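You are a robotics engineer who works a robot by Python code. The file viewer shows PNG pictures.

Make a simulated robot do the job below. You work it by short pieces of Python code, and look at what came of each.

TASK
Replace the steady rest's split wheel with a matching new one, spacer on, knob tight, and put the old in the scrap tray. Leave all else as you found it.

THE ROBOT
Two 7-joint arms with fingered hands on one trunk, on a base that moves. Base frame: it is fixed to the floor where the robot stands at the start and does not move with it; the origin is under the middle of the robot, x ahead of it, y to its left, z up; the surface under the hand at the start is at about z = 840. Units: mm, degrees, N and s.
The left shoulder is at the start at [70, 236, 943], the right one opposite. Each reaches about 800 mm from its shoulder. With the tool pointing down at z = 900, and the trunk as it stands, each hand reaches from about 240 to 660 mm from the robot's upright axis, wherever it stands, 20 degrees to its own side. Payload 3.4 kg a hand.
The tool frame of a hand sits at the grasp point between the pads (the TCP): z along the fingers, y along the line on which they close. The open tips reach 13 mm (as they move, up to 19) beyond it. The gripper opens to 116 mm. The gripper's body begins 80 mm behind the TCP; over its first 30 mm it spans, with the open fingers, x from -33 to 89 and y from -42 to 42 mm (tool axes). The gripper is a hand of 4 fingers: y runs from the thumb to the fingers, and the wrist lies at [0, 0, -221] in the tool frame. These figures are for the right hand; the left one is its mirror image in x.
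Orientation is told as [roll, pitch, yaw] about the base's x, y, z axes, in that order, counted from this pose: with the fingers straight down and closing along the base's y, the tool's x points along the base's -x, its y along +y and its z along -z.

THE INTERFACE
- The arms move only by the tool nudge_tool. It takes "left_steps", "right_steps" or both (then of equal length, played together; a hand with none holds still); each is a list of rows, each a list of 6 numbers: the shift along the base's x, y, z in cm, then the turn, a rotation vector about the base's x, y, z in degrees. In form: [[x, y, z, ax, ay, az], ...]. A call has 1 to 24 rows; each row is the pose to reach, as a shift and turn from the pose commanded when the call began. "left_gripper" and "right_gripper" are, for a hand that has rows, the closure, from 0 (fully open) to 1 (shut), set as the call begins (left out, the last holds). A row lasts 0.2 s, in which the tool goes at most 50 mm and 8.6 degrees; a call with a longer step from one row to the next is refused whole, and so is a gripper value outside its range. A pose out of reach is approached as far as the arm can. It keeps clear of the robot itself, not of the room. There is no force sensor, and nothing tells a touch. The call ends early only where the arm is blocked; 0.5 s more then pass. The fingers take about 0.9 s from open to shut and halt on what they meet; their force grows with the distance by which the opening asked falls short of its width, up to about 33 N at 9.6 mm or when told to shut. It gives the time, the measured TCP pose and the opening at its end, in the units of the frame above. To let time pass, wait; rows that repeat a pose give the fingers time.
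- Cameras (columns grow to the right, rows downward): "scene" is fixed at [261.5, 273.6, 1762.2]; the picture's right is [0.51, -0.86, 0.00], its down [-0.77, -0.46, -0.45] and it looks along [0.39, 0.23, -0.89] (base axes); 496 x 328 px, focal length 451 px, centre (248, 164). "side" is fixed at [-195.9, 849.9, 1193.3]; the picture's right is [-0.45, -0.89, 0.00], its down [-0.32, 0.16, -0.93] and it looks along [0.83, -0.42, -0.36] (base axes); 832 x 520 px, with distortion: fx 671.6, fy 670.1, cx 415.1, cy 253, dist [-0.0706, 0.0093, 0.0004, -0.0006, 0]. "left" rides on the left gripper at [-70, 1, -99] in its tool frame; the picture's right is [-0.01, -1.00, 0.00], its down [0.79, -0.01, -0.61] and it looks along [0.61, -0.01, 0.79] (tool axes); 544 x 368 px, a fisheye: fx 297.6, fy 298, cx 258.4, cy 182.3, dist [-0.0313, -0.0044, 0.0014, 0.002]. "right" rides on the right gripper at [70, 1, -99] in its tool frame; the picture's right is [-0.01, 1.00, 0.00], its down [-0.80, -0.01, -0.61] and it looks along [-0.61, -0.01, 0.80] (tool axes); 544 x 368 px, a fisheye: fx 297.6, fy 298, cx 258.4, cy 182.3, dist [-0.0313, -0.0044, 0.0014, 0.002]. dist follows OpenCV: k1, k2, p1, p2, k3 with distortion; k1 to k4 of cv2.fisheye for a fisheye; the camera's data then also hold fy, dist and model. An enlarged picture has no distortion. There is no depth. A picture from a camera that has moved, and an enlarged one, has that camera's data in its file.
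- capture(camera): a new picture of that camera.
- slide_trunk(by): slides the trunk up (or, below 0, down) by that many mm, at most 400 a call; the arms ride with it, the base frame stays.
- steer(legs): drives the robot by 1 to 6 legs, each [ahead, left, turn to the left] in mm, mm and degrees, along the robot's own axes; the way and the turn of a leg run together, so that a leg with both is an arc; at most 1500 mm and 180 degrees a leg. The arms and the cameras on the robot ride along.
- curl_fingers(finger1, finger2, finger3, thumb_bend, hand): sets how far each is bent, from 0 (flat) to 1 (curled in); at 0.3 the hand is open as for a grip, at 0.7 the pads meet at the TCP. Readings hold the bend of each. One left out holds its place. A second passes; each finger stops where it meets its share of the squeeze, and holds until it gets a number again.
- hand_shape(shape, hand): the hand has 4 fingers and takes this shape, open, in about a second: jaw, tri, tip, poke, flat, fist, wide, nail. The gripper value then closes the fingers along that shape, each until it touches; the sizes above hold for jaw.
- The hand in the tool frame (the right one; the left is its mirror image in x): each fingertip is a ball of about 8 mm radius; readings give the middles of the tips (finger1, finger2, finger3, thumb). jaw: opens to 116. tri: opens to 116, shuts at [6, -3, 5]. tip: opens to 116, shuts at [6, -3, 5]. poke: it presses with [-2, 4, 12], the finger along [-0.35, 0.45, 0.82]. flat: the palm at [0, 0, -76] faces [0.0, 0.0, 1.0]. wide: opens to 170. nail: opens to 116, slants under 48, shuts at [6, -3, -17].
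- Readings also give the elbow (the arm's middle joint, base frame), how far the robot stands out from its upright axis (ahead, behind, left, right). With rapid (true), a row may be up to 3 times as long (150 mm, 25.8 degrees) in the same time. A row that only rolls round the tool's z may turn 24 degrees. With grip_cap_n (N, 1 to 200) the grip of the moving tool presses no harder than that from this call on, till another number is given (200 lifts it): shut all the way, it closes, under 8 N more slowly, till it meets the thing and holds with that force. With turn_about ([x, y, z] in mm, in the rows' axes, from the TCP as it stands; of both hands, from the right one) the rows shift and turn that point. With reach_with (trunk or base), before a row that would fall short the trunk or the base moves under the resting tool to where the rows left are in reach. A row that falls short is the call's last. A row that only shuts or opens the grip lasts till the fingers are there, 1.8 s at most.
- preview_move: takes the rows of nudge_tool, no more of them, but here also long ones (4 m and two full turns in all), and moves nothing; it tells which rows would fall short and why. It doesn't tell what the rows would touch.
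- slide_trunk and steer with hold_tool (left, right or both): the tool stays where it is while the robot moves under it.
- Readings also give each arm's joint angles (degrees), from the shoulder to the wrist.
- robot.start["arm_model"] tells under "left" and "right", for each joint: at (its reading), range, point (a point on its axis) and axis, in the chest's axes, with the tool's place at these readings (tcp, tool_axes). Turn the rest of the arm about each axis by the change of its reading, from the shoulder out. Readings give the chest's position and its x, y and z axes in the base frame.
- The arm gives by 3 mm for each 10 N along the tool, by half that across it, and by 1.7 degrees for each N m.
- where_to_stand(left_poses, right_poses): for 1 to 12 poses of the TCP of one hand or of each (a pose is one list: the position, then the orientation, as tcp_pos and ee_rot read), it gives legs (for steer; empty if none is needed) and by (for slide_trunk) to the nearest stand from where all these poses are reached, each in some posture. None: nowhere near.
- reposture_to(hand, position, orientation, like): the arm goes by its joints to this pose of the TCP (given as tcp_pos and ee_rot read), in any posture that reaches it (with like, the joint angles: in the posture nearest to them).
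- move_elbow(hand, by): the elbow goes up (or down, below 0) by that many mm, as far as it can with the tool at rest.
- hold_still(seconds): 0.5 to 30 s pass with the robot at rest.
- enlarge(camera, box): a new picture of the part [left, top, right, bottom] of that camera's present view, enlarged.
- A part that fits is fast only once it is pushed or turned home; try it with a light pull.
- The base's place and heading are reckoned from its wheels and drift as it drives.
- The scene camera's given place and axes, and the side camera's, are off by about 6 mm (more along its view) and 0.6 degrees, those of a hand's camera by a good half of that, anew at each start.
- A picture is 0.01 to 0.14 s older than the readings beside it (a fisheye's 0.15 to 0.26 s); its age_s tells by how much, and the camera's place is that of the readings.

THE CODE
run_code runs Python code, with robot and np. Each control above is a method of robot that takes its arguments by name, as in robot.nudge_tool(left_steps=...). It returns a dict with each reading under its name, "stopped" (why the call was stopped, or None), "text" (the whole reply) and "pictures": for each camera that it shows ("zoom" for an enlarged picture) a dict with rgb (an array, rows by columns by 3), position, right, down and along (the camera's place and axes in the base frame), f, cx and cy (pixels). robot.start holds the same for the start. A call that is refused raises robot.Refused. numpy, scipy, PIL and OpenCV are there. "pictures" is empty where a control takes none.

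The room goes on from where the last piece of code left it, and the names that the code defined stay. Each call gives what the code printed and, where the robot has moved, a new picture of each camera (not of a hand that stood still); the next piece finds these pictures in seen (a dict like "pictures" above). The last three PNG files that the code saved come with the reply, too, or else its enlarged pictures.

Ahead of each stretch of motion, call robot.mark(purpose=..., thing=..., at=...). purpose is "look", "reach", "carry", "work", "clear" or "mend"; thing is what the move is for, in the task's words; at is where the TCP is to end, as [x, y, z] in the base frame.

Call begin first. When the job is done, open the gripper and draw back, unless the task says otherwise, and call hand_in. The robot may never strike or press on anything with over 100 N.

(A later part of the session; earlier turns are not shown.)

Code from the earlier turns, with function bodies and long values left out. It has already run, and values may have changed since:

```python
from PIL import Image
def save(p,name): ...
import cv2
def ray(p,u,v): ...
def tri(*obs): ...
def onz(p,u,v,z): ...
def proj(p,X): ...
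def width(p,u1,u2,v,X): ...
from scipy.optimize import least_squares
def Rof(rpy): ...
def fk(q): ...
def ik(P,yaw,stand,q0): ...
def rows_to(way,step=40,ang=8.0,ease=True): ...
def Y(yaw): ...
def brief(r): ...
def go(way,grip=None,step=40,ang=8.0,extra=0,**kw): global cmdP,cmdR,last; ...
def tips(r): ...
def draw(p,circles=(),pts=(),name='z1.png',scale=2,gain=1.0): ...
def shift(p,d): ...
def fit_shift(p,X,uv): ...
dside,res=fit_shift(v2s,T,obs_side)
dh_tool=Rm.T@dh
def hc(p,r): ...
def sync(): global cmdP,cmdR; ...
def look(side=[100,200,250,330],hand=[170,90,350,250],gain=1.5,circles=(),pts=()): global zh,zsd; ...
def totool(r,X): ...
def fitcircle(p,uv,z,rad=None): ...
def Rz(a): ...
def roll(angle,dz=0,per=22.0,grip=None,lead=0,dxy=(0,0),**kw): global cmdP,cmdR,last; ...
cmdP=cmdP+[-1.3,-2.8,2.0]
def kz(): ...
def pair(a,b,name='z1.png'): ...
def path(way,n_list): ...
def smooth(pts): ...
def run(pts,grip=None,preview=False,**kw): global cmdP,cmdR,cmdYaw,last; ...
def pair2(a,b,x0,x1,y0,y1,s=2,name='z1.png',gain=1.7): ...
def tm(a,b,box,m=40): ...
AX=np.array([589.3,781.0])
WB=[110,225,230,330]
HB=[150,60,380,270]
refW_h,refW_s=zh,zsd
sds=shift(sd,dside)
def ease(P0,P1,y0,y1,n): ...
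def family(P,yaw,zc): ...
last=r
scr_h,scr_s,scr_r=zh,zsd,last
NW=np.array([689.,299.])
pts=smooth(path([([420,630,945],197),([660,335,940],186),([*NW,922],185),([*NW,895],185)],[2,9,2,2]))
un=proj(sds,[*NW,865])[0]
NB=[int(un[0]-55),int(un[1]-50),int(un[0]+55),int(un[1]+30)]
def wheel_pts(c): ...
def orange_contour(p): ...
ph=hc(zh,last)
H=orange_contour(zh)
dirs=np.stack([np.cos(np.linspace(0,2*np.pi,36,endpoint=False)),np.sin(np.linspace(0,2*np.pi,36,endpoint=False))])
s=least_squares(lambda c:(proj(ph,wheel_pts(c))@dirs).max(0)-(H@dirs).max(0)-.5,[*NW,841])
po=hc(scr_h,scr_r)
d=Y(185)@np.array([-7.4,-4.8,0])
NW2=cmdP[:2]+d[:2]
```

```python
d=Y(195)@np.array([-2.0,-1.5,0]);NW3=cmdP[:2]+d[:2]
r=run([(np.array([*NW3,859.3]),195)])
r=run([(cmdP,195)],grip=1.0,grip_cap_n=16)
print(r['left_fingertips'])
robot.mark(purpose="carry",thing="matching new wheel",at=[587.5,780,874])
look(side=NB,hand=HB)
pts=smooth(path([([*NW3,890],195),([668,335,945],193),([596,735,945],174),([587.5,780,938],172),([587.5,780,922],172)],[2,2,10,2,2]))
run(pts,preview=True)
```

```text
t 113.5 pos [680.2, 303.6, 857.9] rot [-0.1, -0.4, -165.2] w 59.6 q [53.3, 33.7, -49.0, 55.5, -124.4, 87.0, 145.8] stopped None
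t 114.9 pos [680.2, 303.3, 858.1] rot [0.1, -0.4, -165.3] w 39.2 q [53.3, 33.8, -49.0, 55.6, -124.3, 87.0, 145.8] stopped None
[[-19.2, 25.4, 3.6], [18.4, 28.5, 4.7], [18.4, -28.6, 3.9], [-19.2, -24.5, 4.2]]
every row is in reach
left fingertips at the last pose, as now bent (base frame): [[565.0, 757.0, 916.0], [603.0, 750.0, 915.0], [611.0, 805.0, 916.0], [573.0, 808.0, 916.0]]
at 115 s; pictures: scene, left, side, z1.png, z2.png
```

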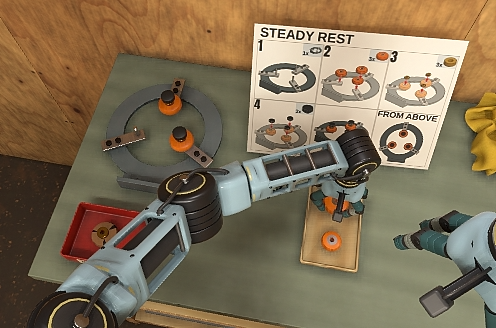

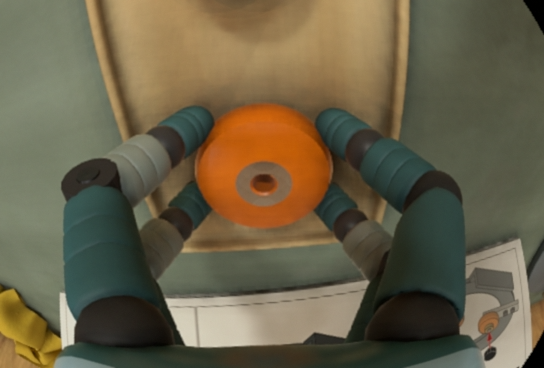

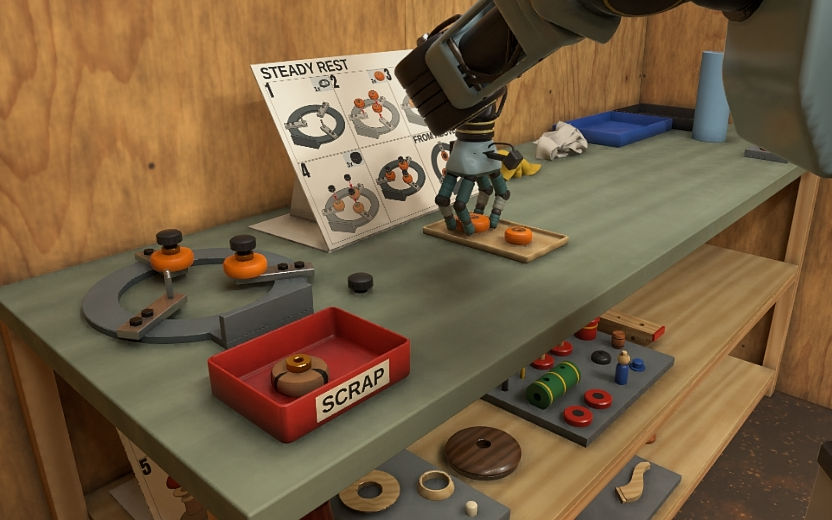

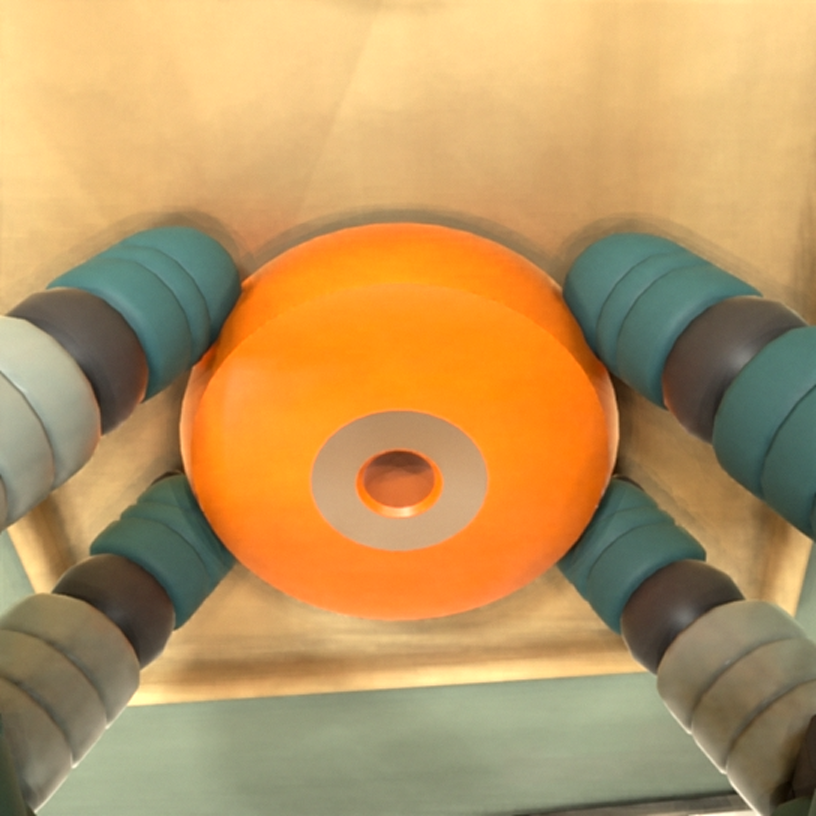

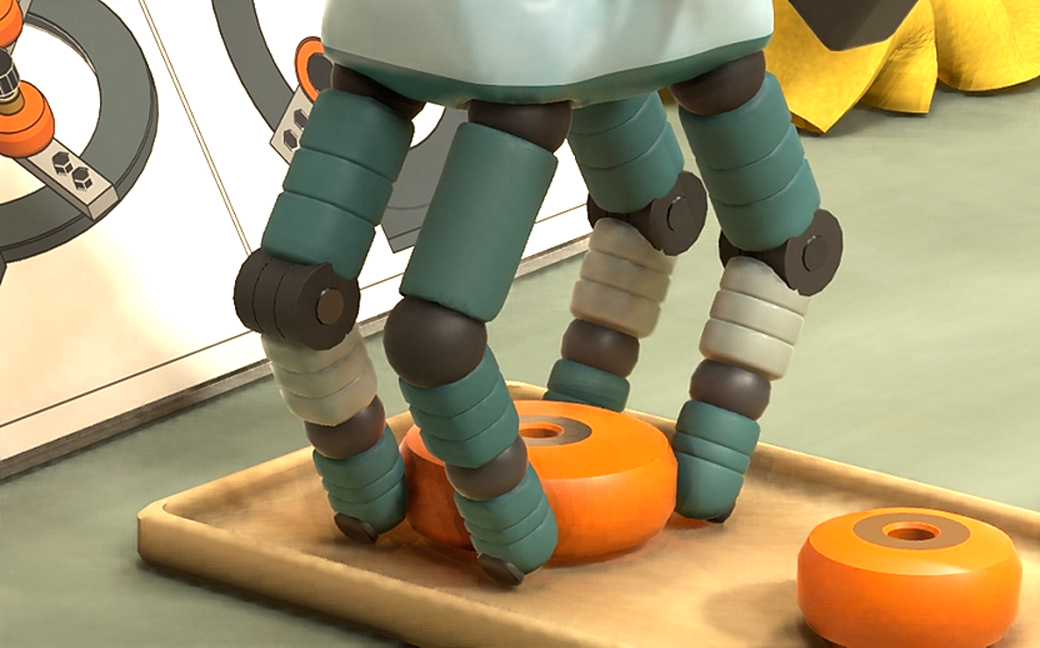

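```python
r=run(pts)
print(r['left_fingertips'],r['left_elbow'])
look(side=[110,195,230,330],hand=HB)
```

```text
t 119.1 pos [587.7, 781.2, 920.6] rot [0.0, -0.3, 171.8] w 38.6 q [21.4, 102.9, -61.2, 67.2, -60.4, 60.7, 71.4] stopped None
[[-19.2, 25.4, 3.6], [18.4, 28.5, 4.7], [18.4, -28.6, 3.9], [-19.2, -24.5, 4.2]] [323.2, 706.9, 1282.3]
at 119 s; pictures: scene, left, side, z1.png, z2.png
```

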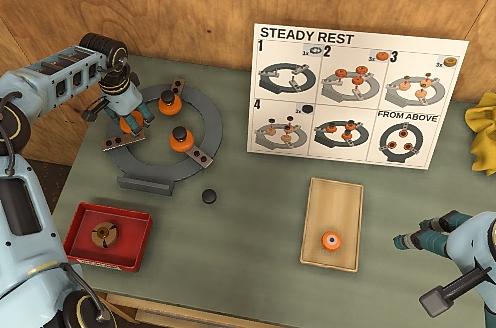

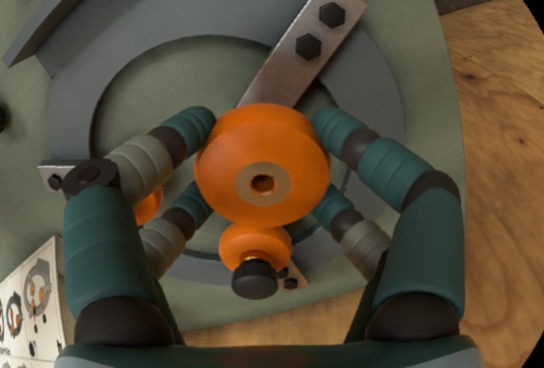

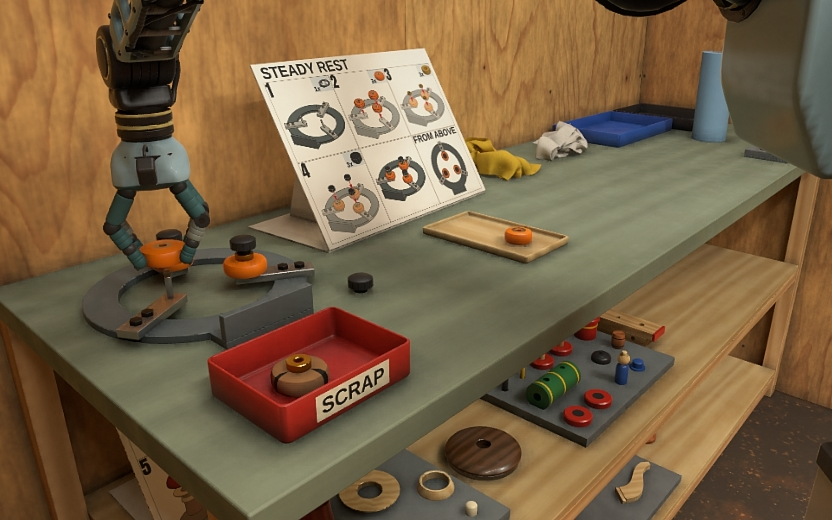

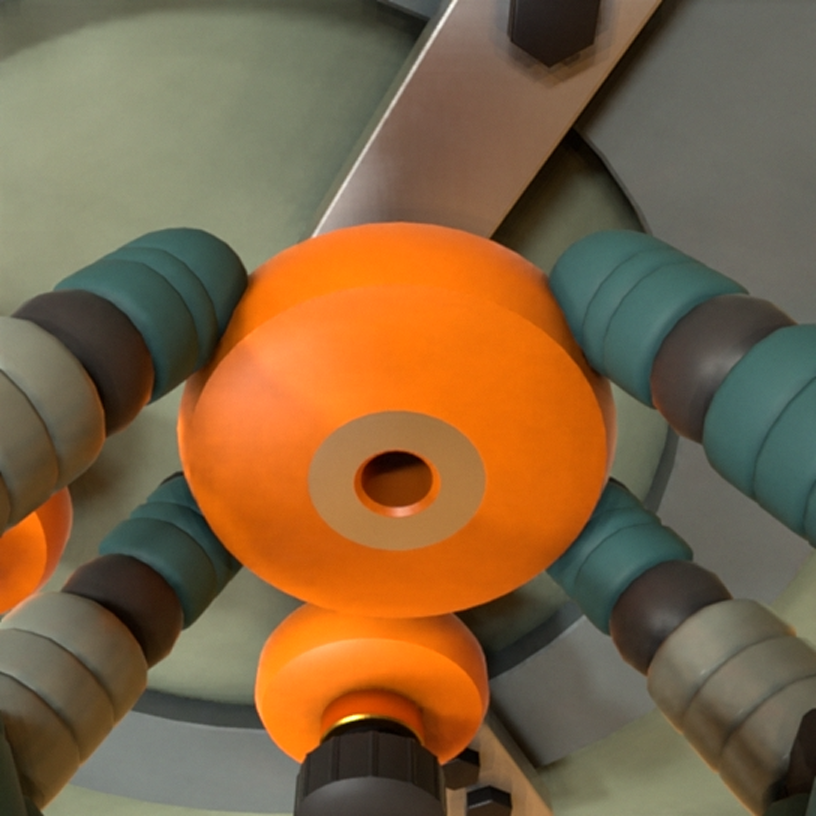

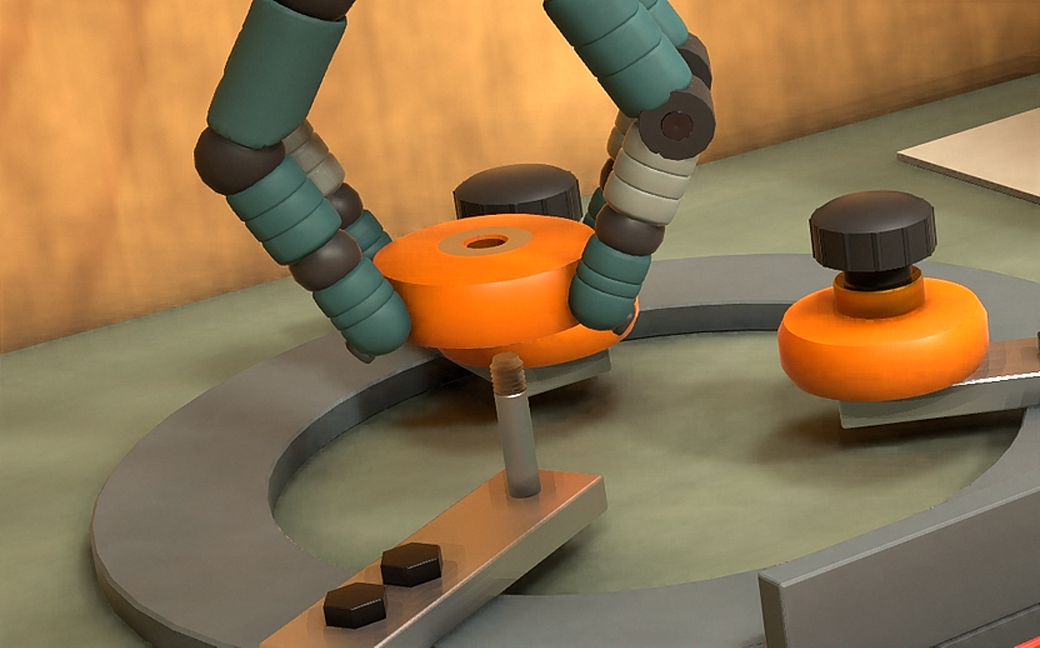

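```python
zb=robot.enlarge(camera="left",box=[270,-5,370,85])['pictures']['zoom'] if False else robot.enlarge(camera="left",box=[270,0,370,85])['pictures']['zoom']
draw(zb,name='z1.png',scale=1.5,gain=1.8)
im=refW_h['rgb'][0:170,340:510];Image.fromarray(cv2.resize(np.clip(im*1.8,0,255).astype(np.uint8),None,fx=5,fy=5,interpolation=cv2.INTER_CUBIC)).save('z2.png')
pair2(refW_s,refW_s,250,600,150,420,name='z3.png',gain=1.4)
```

```text
at 119 s; pictures: z1.png, z2.png, z3.png
```

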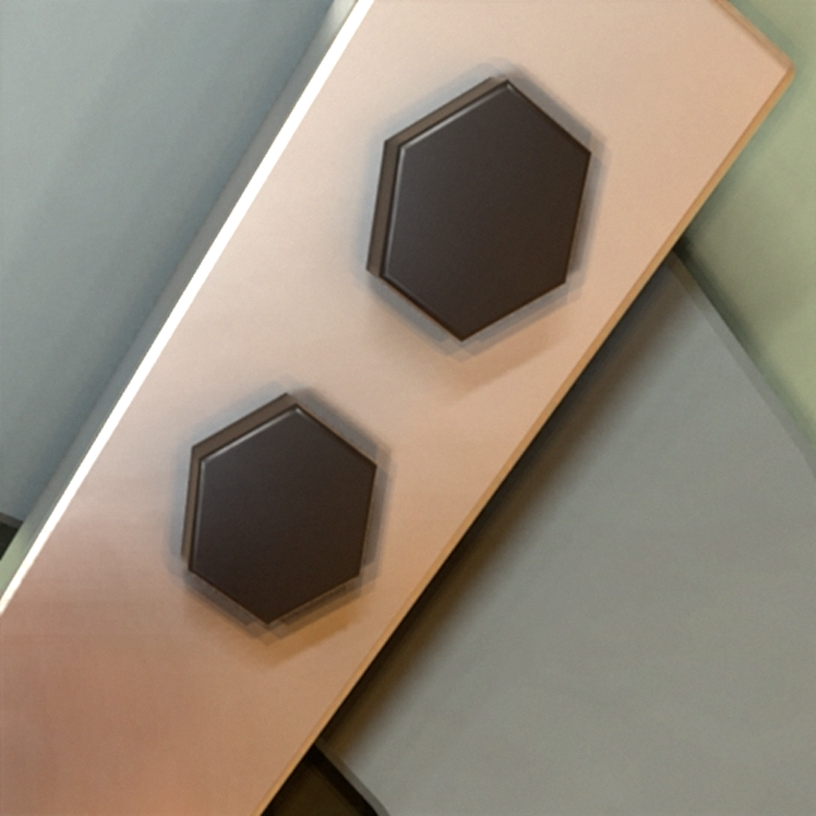

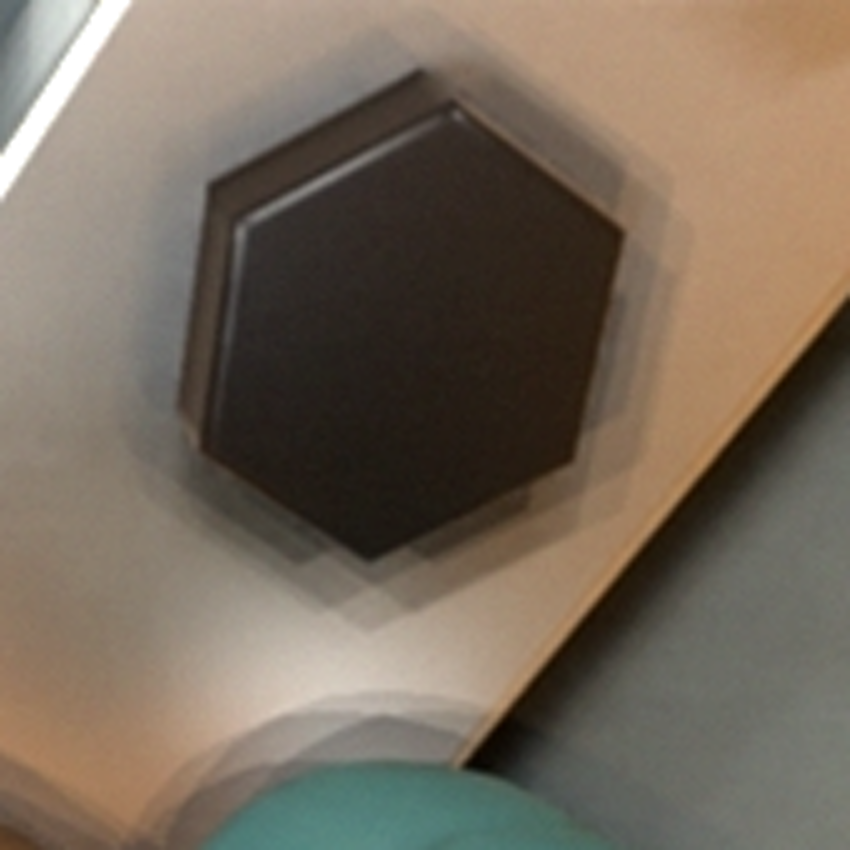

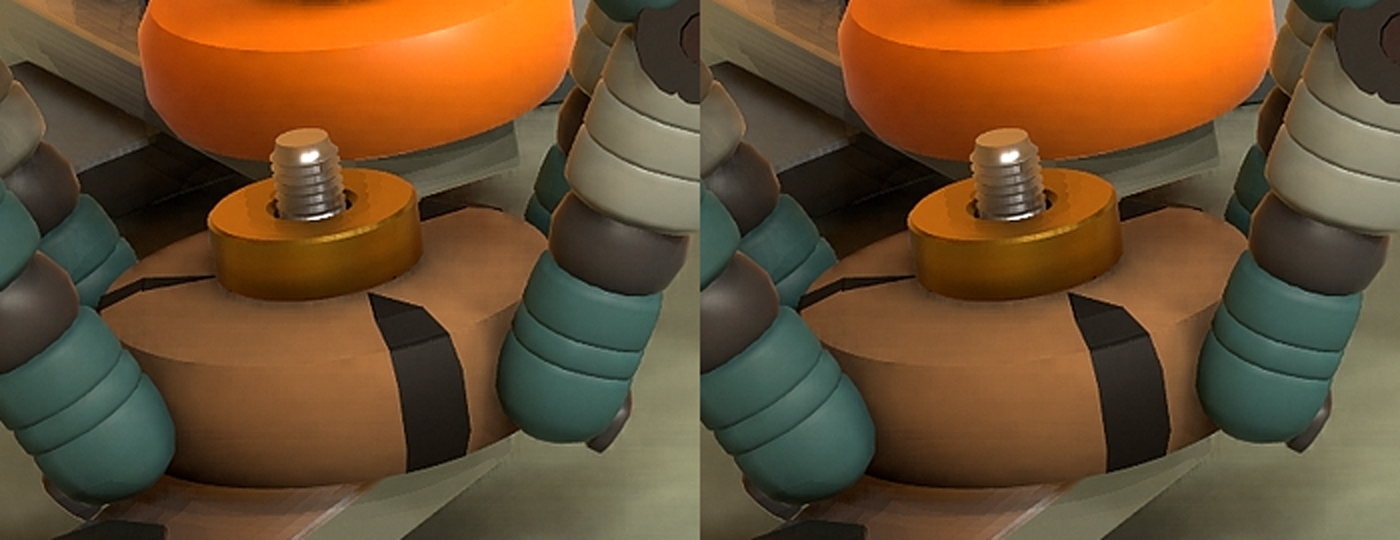

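```python
def tcam(p):
    """camera of a left-hand picture expressed in the tool frame (independent of the noisy pose readings)"""
    q=dict(p)
    for k in ('right','down','along'): q[k]=TC_ax[k]
    q['position']=TC_pos+dh_tool;return q
Rm=Rof(last['left_ee_rot']);TC_ax={k:Rm.T@zb[k] for k in ('right','down','along')};TC_pos=Rm.T@(zb['position']-last['left_tcp_pos']);print(TC_ax,TC_pos)
TC_pos=np.array([-70.,1,-99])*0+TC_pos
ref_v=np.array([(455,105),(622,237),(572,460),(370,560),(203,450),(238,228)]);ref_v=(ref_v+.5)/5-.5+[340,0]
now_v=(np.array([(296,405),(377,465),(359,575),(268,624),(190,571),(200,460)])+.5)/1.5-.5
zt=10.5
Bref=np.array([onz(tcam(refW_h),*v,zt) for v in ref_v]);print(Bref.mean(0),np.linalg.norm(Bref-Bref.mean(0),axis=1).mean())
print('stud ref',onz(tcam(refW_h),269,380,zt-31.7),'spacer',onz(tcam(refW_h),269.5,341,zt-22.7))
# height now from the side picture
ps=shift(zsd,dside);zz=np.linspace(900,940,401);uv=proj(ps,np.stack([0*zz+AX[0],0*zz+AX[1],zz],1));i=np.abs(uv[:,1]-(241.5/1.25)).argmin();print('bore top z',zz[i],uv[i]*1.25,proj(ps,[[*AX,895],[*AX,858.8]])*1.25)
dz=zz[i]-879
Bn=np.array([onz(tcam(zb),*v,zt+dz) for v in now_v]);print(Bn.mean(0),np.linalg.norm(Bn-Bn.mean(0),axis=1).mean())
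print('bore now',onz(tcam(zh),397/1.5,483/1.5,zt-15.7))
```

```text
{'right': array([-0.00890367, -0.999952  ,  0.00184664]), 'down': array([ 0.7947222 , -0.00818588, -0.60706946]), 'along': array([ 0.6070579 , -0.00403061,  0.79463236])} [-68.9289524    1.97851289 -97.54042756]
[-38.08891905 -23.76482008  10.5       ] 7.301272638520646
stud ref [  3.6839075    1.36444459 -21.2       ] spacer [  2.64437678   1.1434559  -12.2       ]
bore top z 926.1 [489.77720537 241.37316956] [[506.70097396 358.32887102]
 [525.80822067 490.37401392]]
[-37.67449918 -22.22969832  57.6       ] 7.427173196634125
bore now [ 3.80349286  1.9003979  -5.2       ]
at 119 s; pictures: none, as the robot has not moved
```

```python
WX=[587.3,779.3]
r=run(path([([*WX,914],172),([*WX,902],172)],[2,4]))
print(r['left_fingertips'])
look(side=WB,hand=HB)
```

```text
t 120.9 pos [587.2, 781.4, 900.4] rot [0.0, -0.3, 171.8] w 38.5 q [20.6, 100.3, -61.8, 65.7, -60.8, 58.9, 71.2] stopped None
[[-19.2, 25.4, 3.6], [18.5, 28.1, 4.0], [18.4, -28.6, 3.9], [-19.2, -24.5, 4.2]]
at 121 s; pictures: scene, left, side, z1.png, z2.png
```

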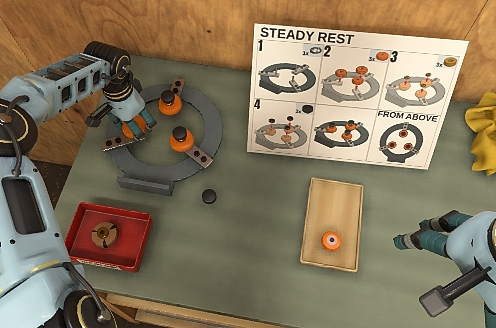

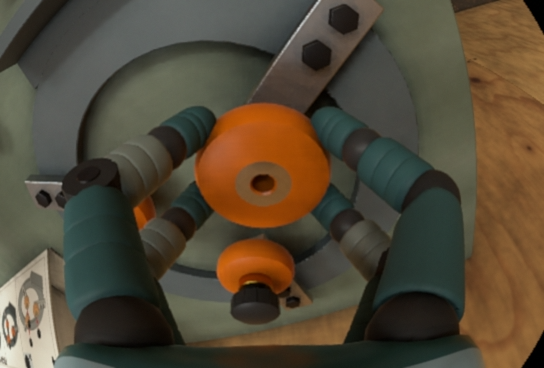

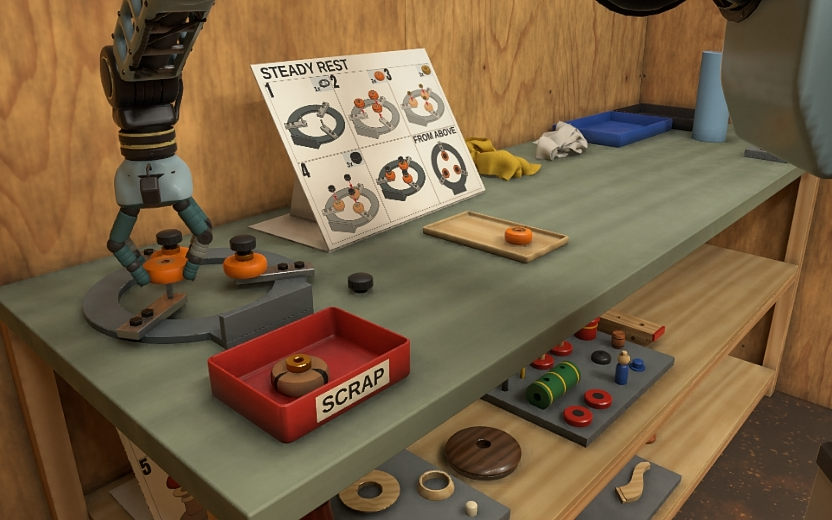

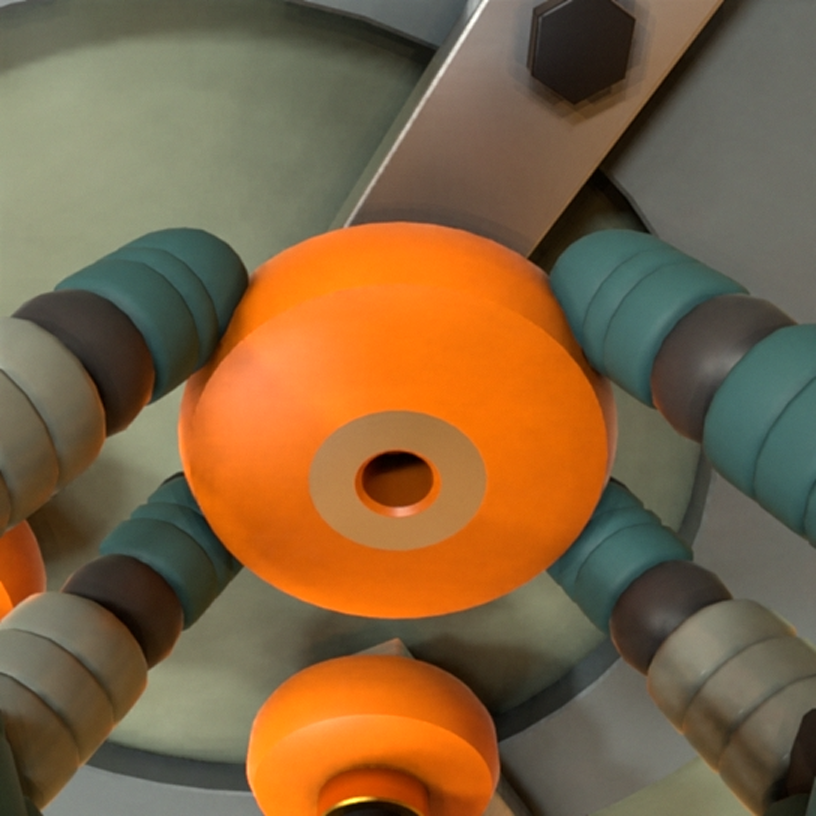

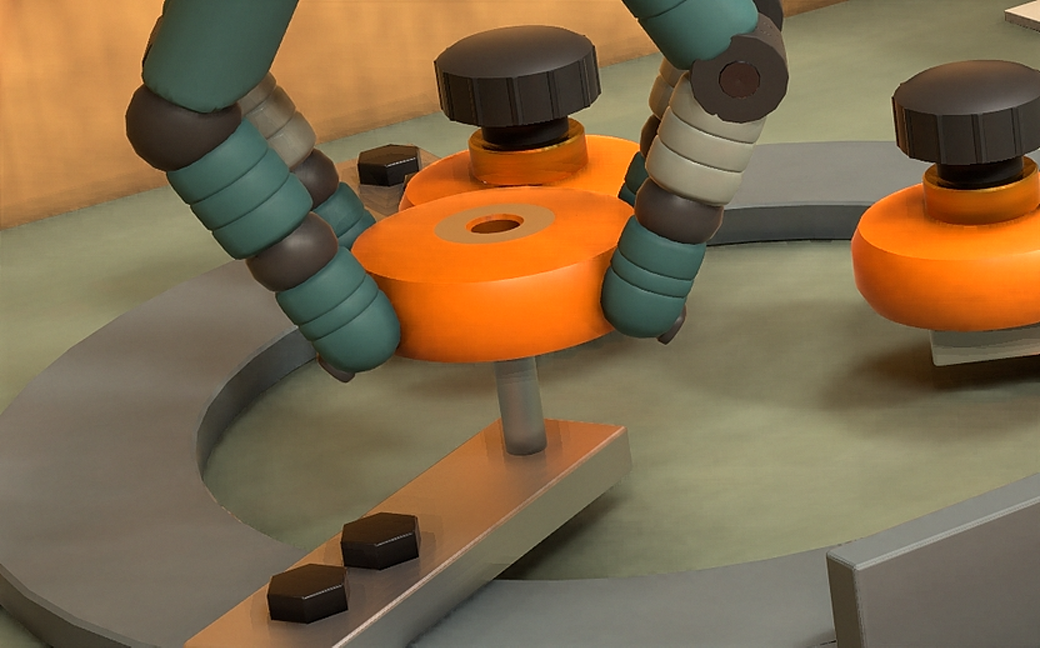

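```python
r=run(path([([*WX,880],172),([*WX,872],172)],[4,3]))
print(r['left_fingertips'])
look(side=WB,hand=HB,circles=[([*AX,879],11),([*AX,895],3)])
```

```text
t 122.9 pos [587.4, 780.8, 872.6] rot [0.0, -0.2, 171.8] w 38.7 q [19.6, 96.1, -62.3, 61.9, -61.0, 56.8, 70.0] stopped None
[[-19.2, 25.4, 3.6], [18.5, 28.1, 4.0], [18.4, -28.6, 3.9], [-19.2, -24.5, 4.2]]
at 123 s; pictures: scene, left, side, z1.png, z2.png
```

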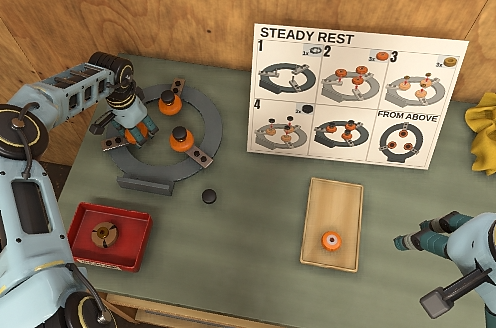

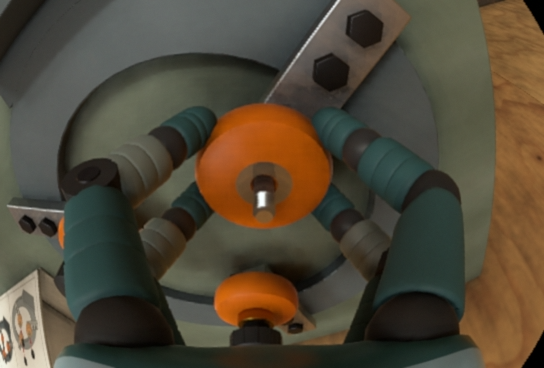

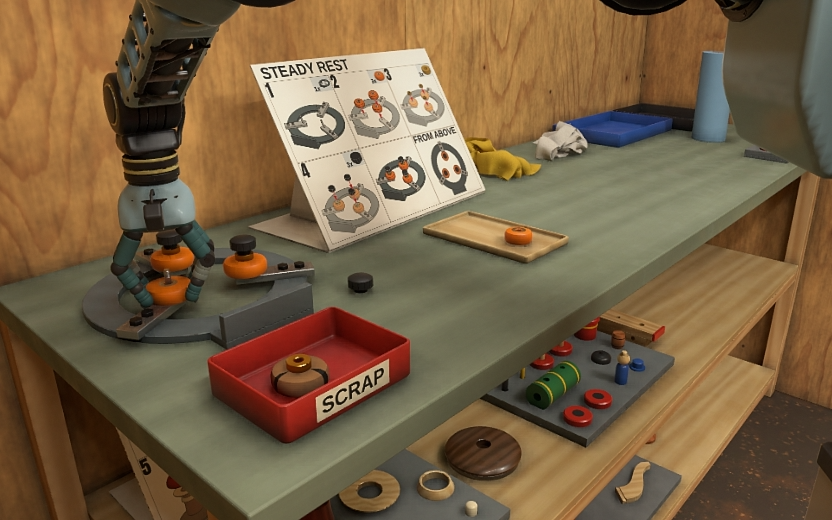

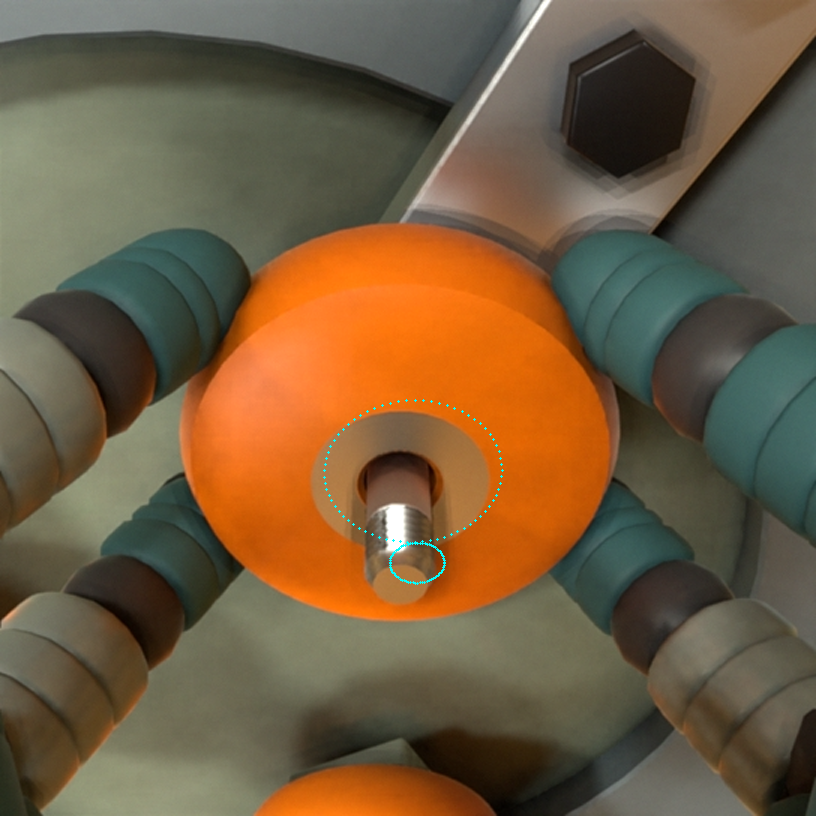

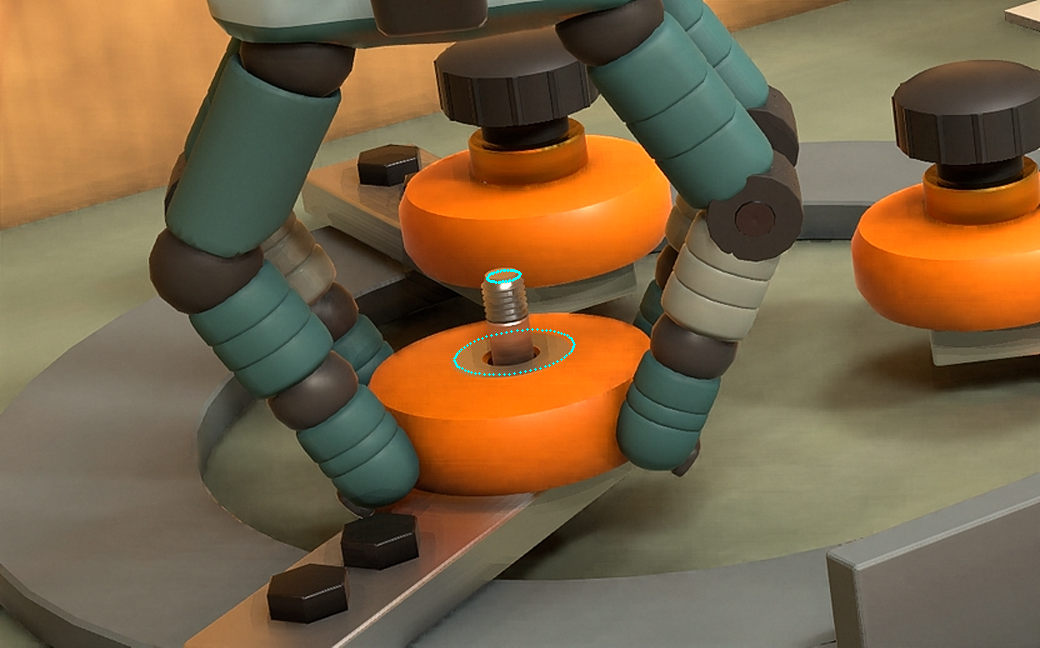

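```python
robot.mark(purpose="clear",thing="new wheel",at=[587,779,925])
r=run([(np.array([*WX,874.5]),172)],grip=0.47)
po=hc(scr_h,scr_r);Xs=onz(po,424/1.5,505/1.5,869);print(Xs,totool(scr_r,Xs))
SX=np.array([357.3,690.8])
ST=SX+(Y(200)@np.array([19.,0,0]))[:2];print(ST)
r=run(smooth(path([([*WX,905],172),([575,775,930],174)],[2,2])))
look(side=WB,hand=[150,0,380,200]);stud_h,stud_s,stud_r=zh,zsd,last;save(zsd,'z3.png')
pts=smooth(path([([400,706,925],197),([*ST,905],200),([*ST,880],200)],[6,2,3]))
run(pts,preview=True)
```

```text
t 124.4 pos [586.3, 780.2, 873.2] rot [0.0, -0.3, 171.8] w 61.6 q [19.5, 96.4, -62.4, 62.7, -61.1, 56.7, 70.4] stopped None
[359.04307637 691.9709248  869.        ] [-0.90676975 -5.23476054 54.81088594]
[375.15415979 697.29838272]
t 125.8 pos [574.8, 775.9, 927.3] rot [-0.2, -0.2, 173.5] w 61.4 q [20.3, 107.2, -63.1, 73.1, -58.1, 57.8, 74.2] stopped None
every row is in reach
left fingertips at the last pose, as now bent (base frame): [[371.0, 655.0, 873.0], [407.0, 667.0, 874.0], [380.0, 741.0, 873.0], [344.0, 728.0, 874.0]]
at 126 s; pictures: scene, left, side, z1.png, z2.png, z3.png
```

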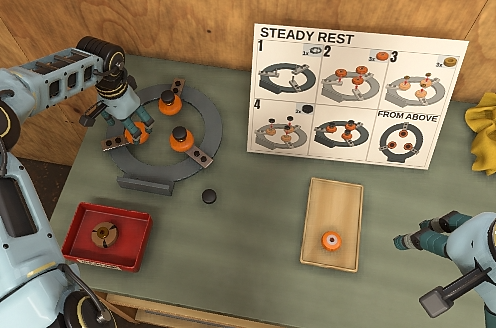

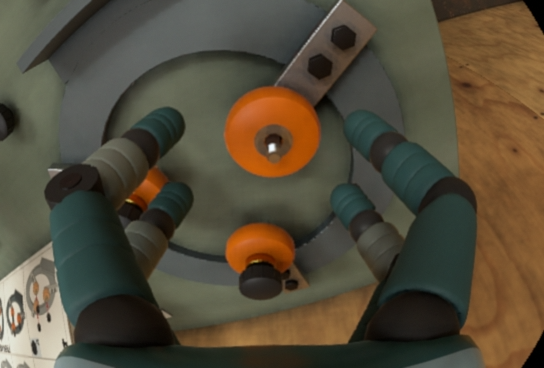

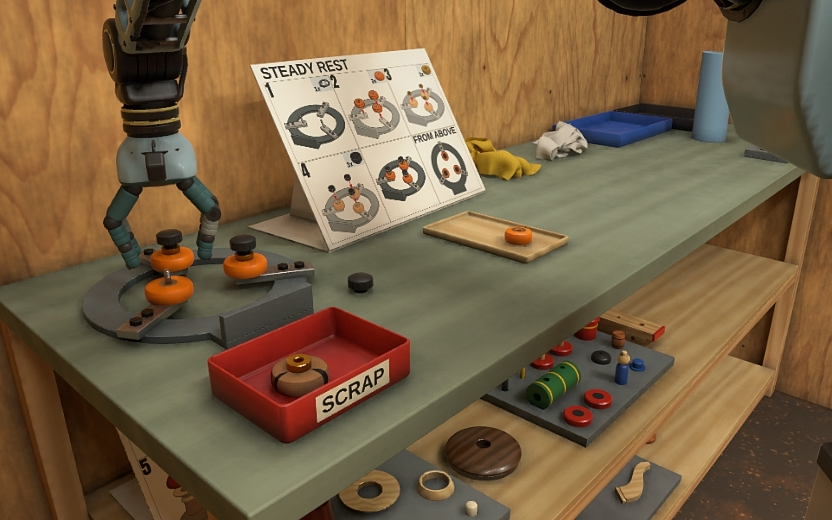

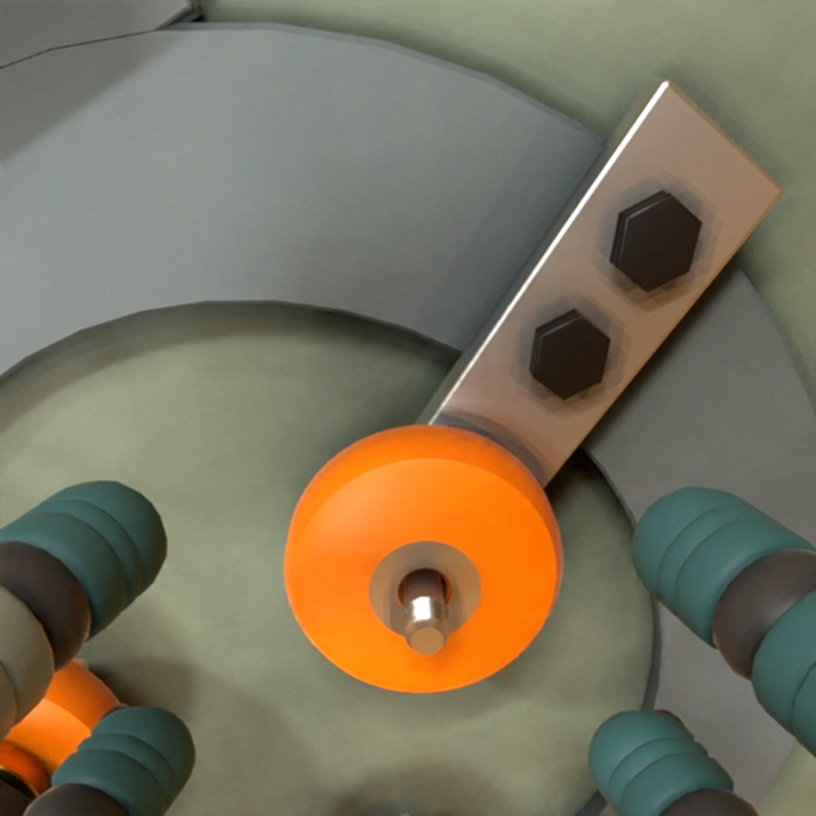

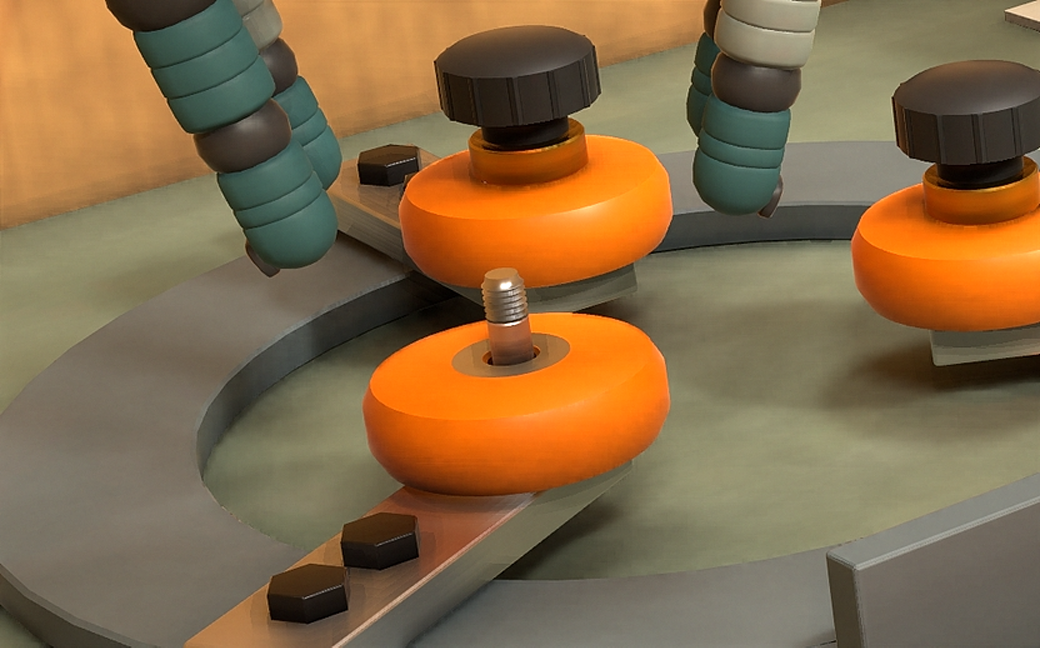

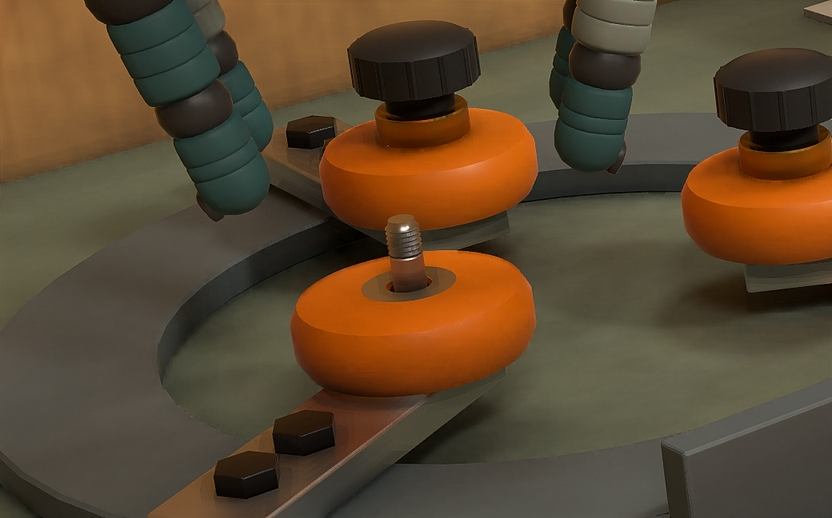

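```python
pw=tcam(scr_h);sp=onz(pw,424/1.5,505/1.5,54.8);wall=onz(pw,420/1.5,657/1.5,54.8+27);rimp=onz(pw,420/1.5,756/1.5,54.8-9)
print(sp,wall,rimp)
if wall[0]-sp[0]>48:
    robot.mark(purpose="reach",thing="spacer",at=[375,697,875])
    r=run(pts,grip=0.68)
    print(r['left_fingertips'])
    TB2=[255,325,345,400]
    look(side=TB2,hand=[180,40,350,220],pts=tips(last))
```

```text
[-0.4363022  -4.31839971 54.8       ] [52.96028927 -6.50598316 81.8       ] [55.39415835 -5.31890281 45.8       ]
t 128.3 pos [377.2, 697.8, 879.6] rot [0.0, -0.3, -160.3] w 37.1 q [8.7, 129.1, -84.7, 123.0, -62.6, 14.5, 114.3] stopped None
[[-19.0, 26.4, 4.2], [18.4, 26.3, 4.5], [19.4, -26.4, 4.0], [-19.4, -26.5, 6.0]]
at 128 s; pictures: scene, left, side, z1.png, z2.png
```

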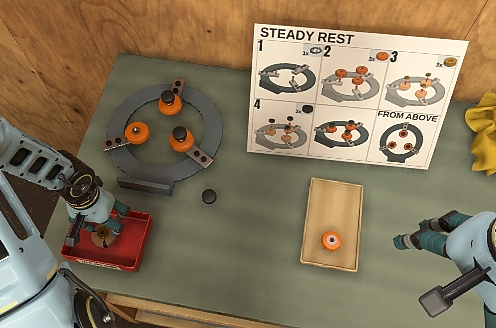

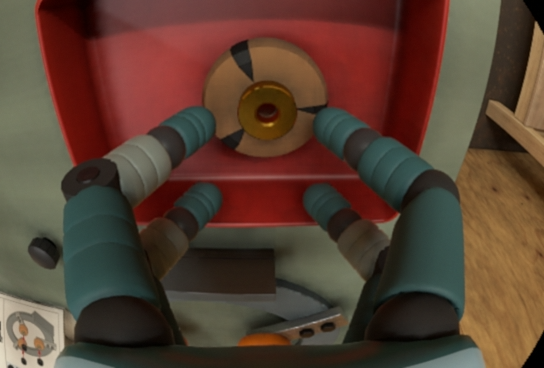

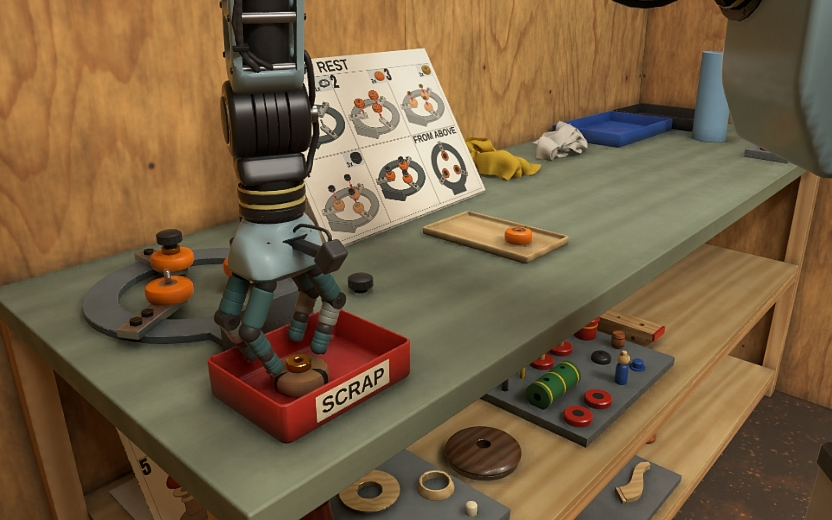

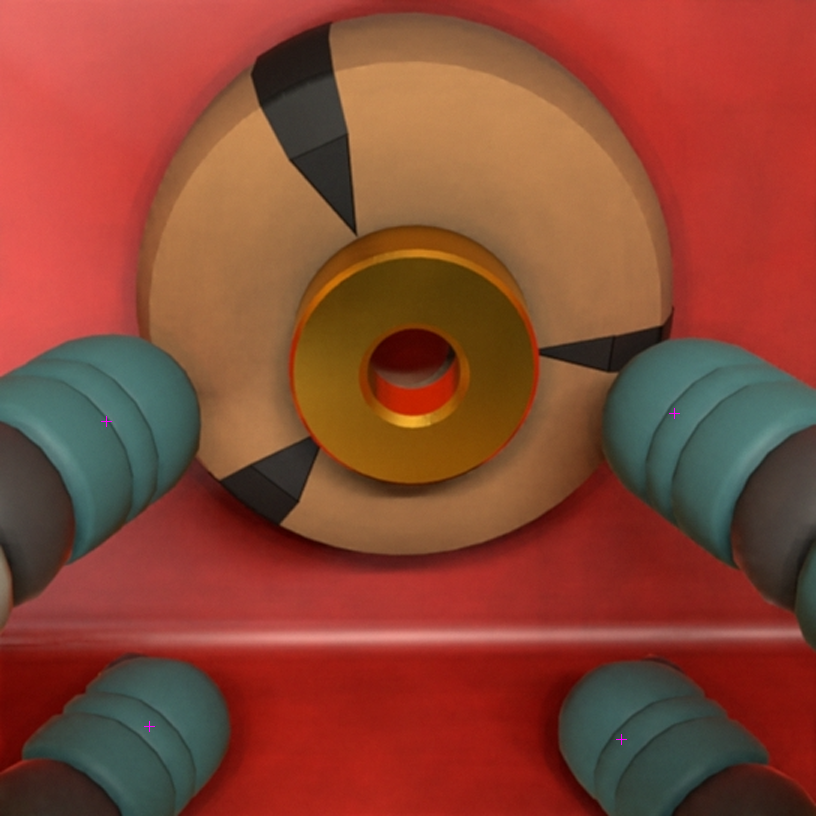

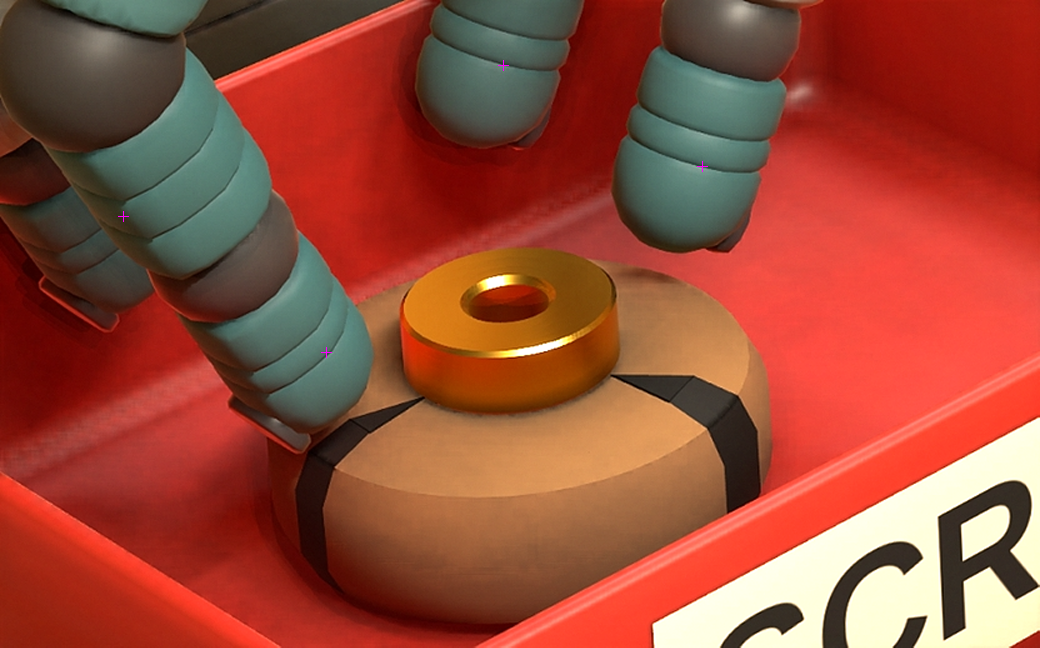

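```python
def offset(M,dh_px,ds_px,zh_,zs_,r_):
    R=Rof(r_['left_ee_rot']);P=np.array(r_['left_tcp_pos']);pt=tcam(zh_);ps=shift(zs_,dside);M=np.array(M,float)
    f=lambda d:np.r_[(proj(pt,M+d)-proj(pt,M))[0]*1.5-dh_px,(proj(ps,P+R@(M+d))-proj(ps,P+R@M))[0]*1.25-ds_px]
    s=least_squares(f,np.zeros(3));print('tool offset',s.x.round(2),'base',(R@s.x).round(2),'res',s.fun.round(1));return s.x,R@s.x
dt,db=offset([-19,0,4.6],[13,-41.5],[12,28],zh,zsd,last)
```

```text
tool offset [-3.29 -1.09  1.81] base [-3.48 -0.08 -1.79] res [-0.4 -0.5 -0.7 -0.2]
at 128 s; pictures: none, as the robot has not moved
```

```python
r=run(path([(cmdP+[-3.4,-0.1,-2.8],200)],[2]))
look(side=TB2,hand=[180,40,350,220]);h0,s0=zh,zsd
pair2(s0,s0,150,650,80,400,s=1,name='z3.png',gain=1.5)
print(r['left_fingertips'])
```

```text
t 129.1 pos [373.5, 697.5, 876.3] rot [-0.1, -0.3, -160.3] w 37.1 q [7.9, 128.9, -85.1, 123.3, -63.0, 13.3, 114.6] stopped None
[[-19.0, 26.4, 4.2], [18.4, 26.3, 4.5], [19.4, -26.4, 4.0], [-19.4, -26.5, 6.0]]
at 129 s; pictures: scene, left, side, z1.png, z2.png, z3.png
```

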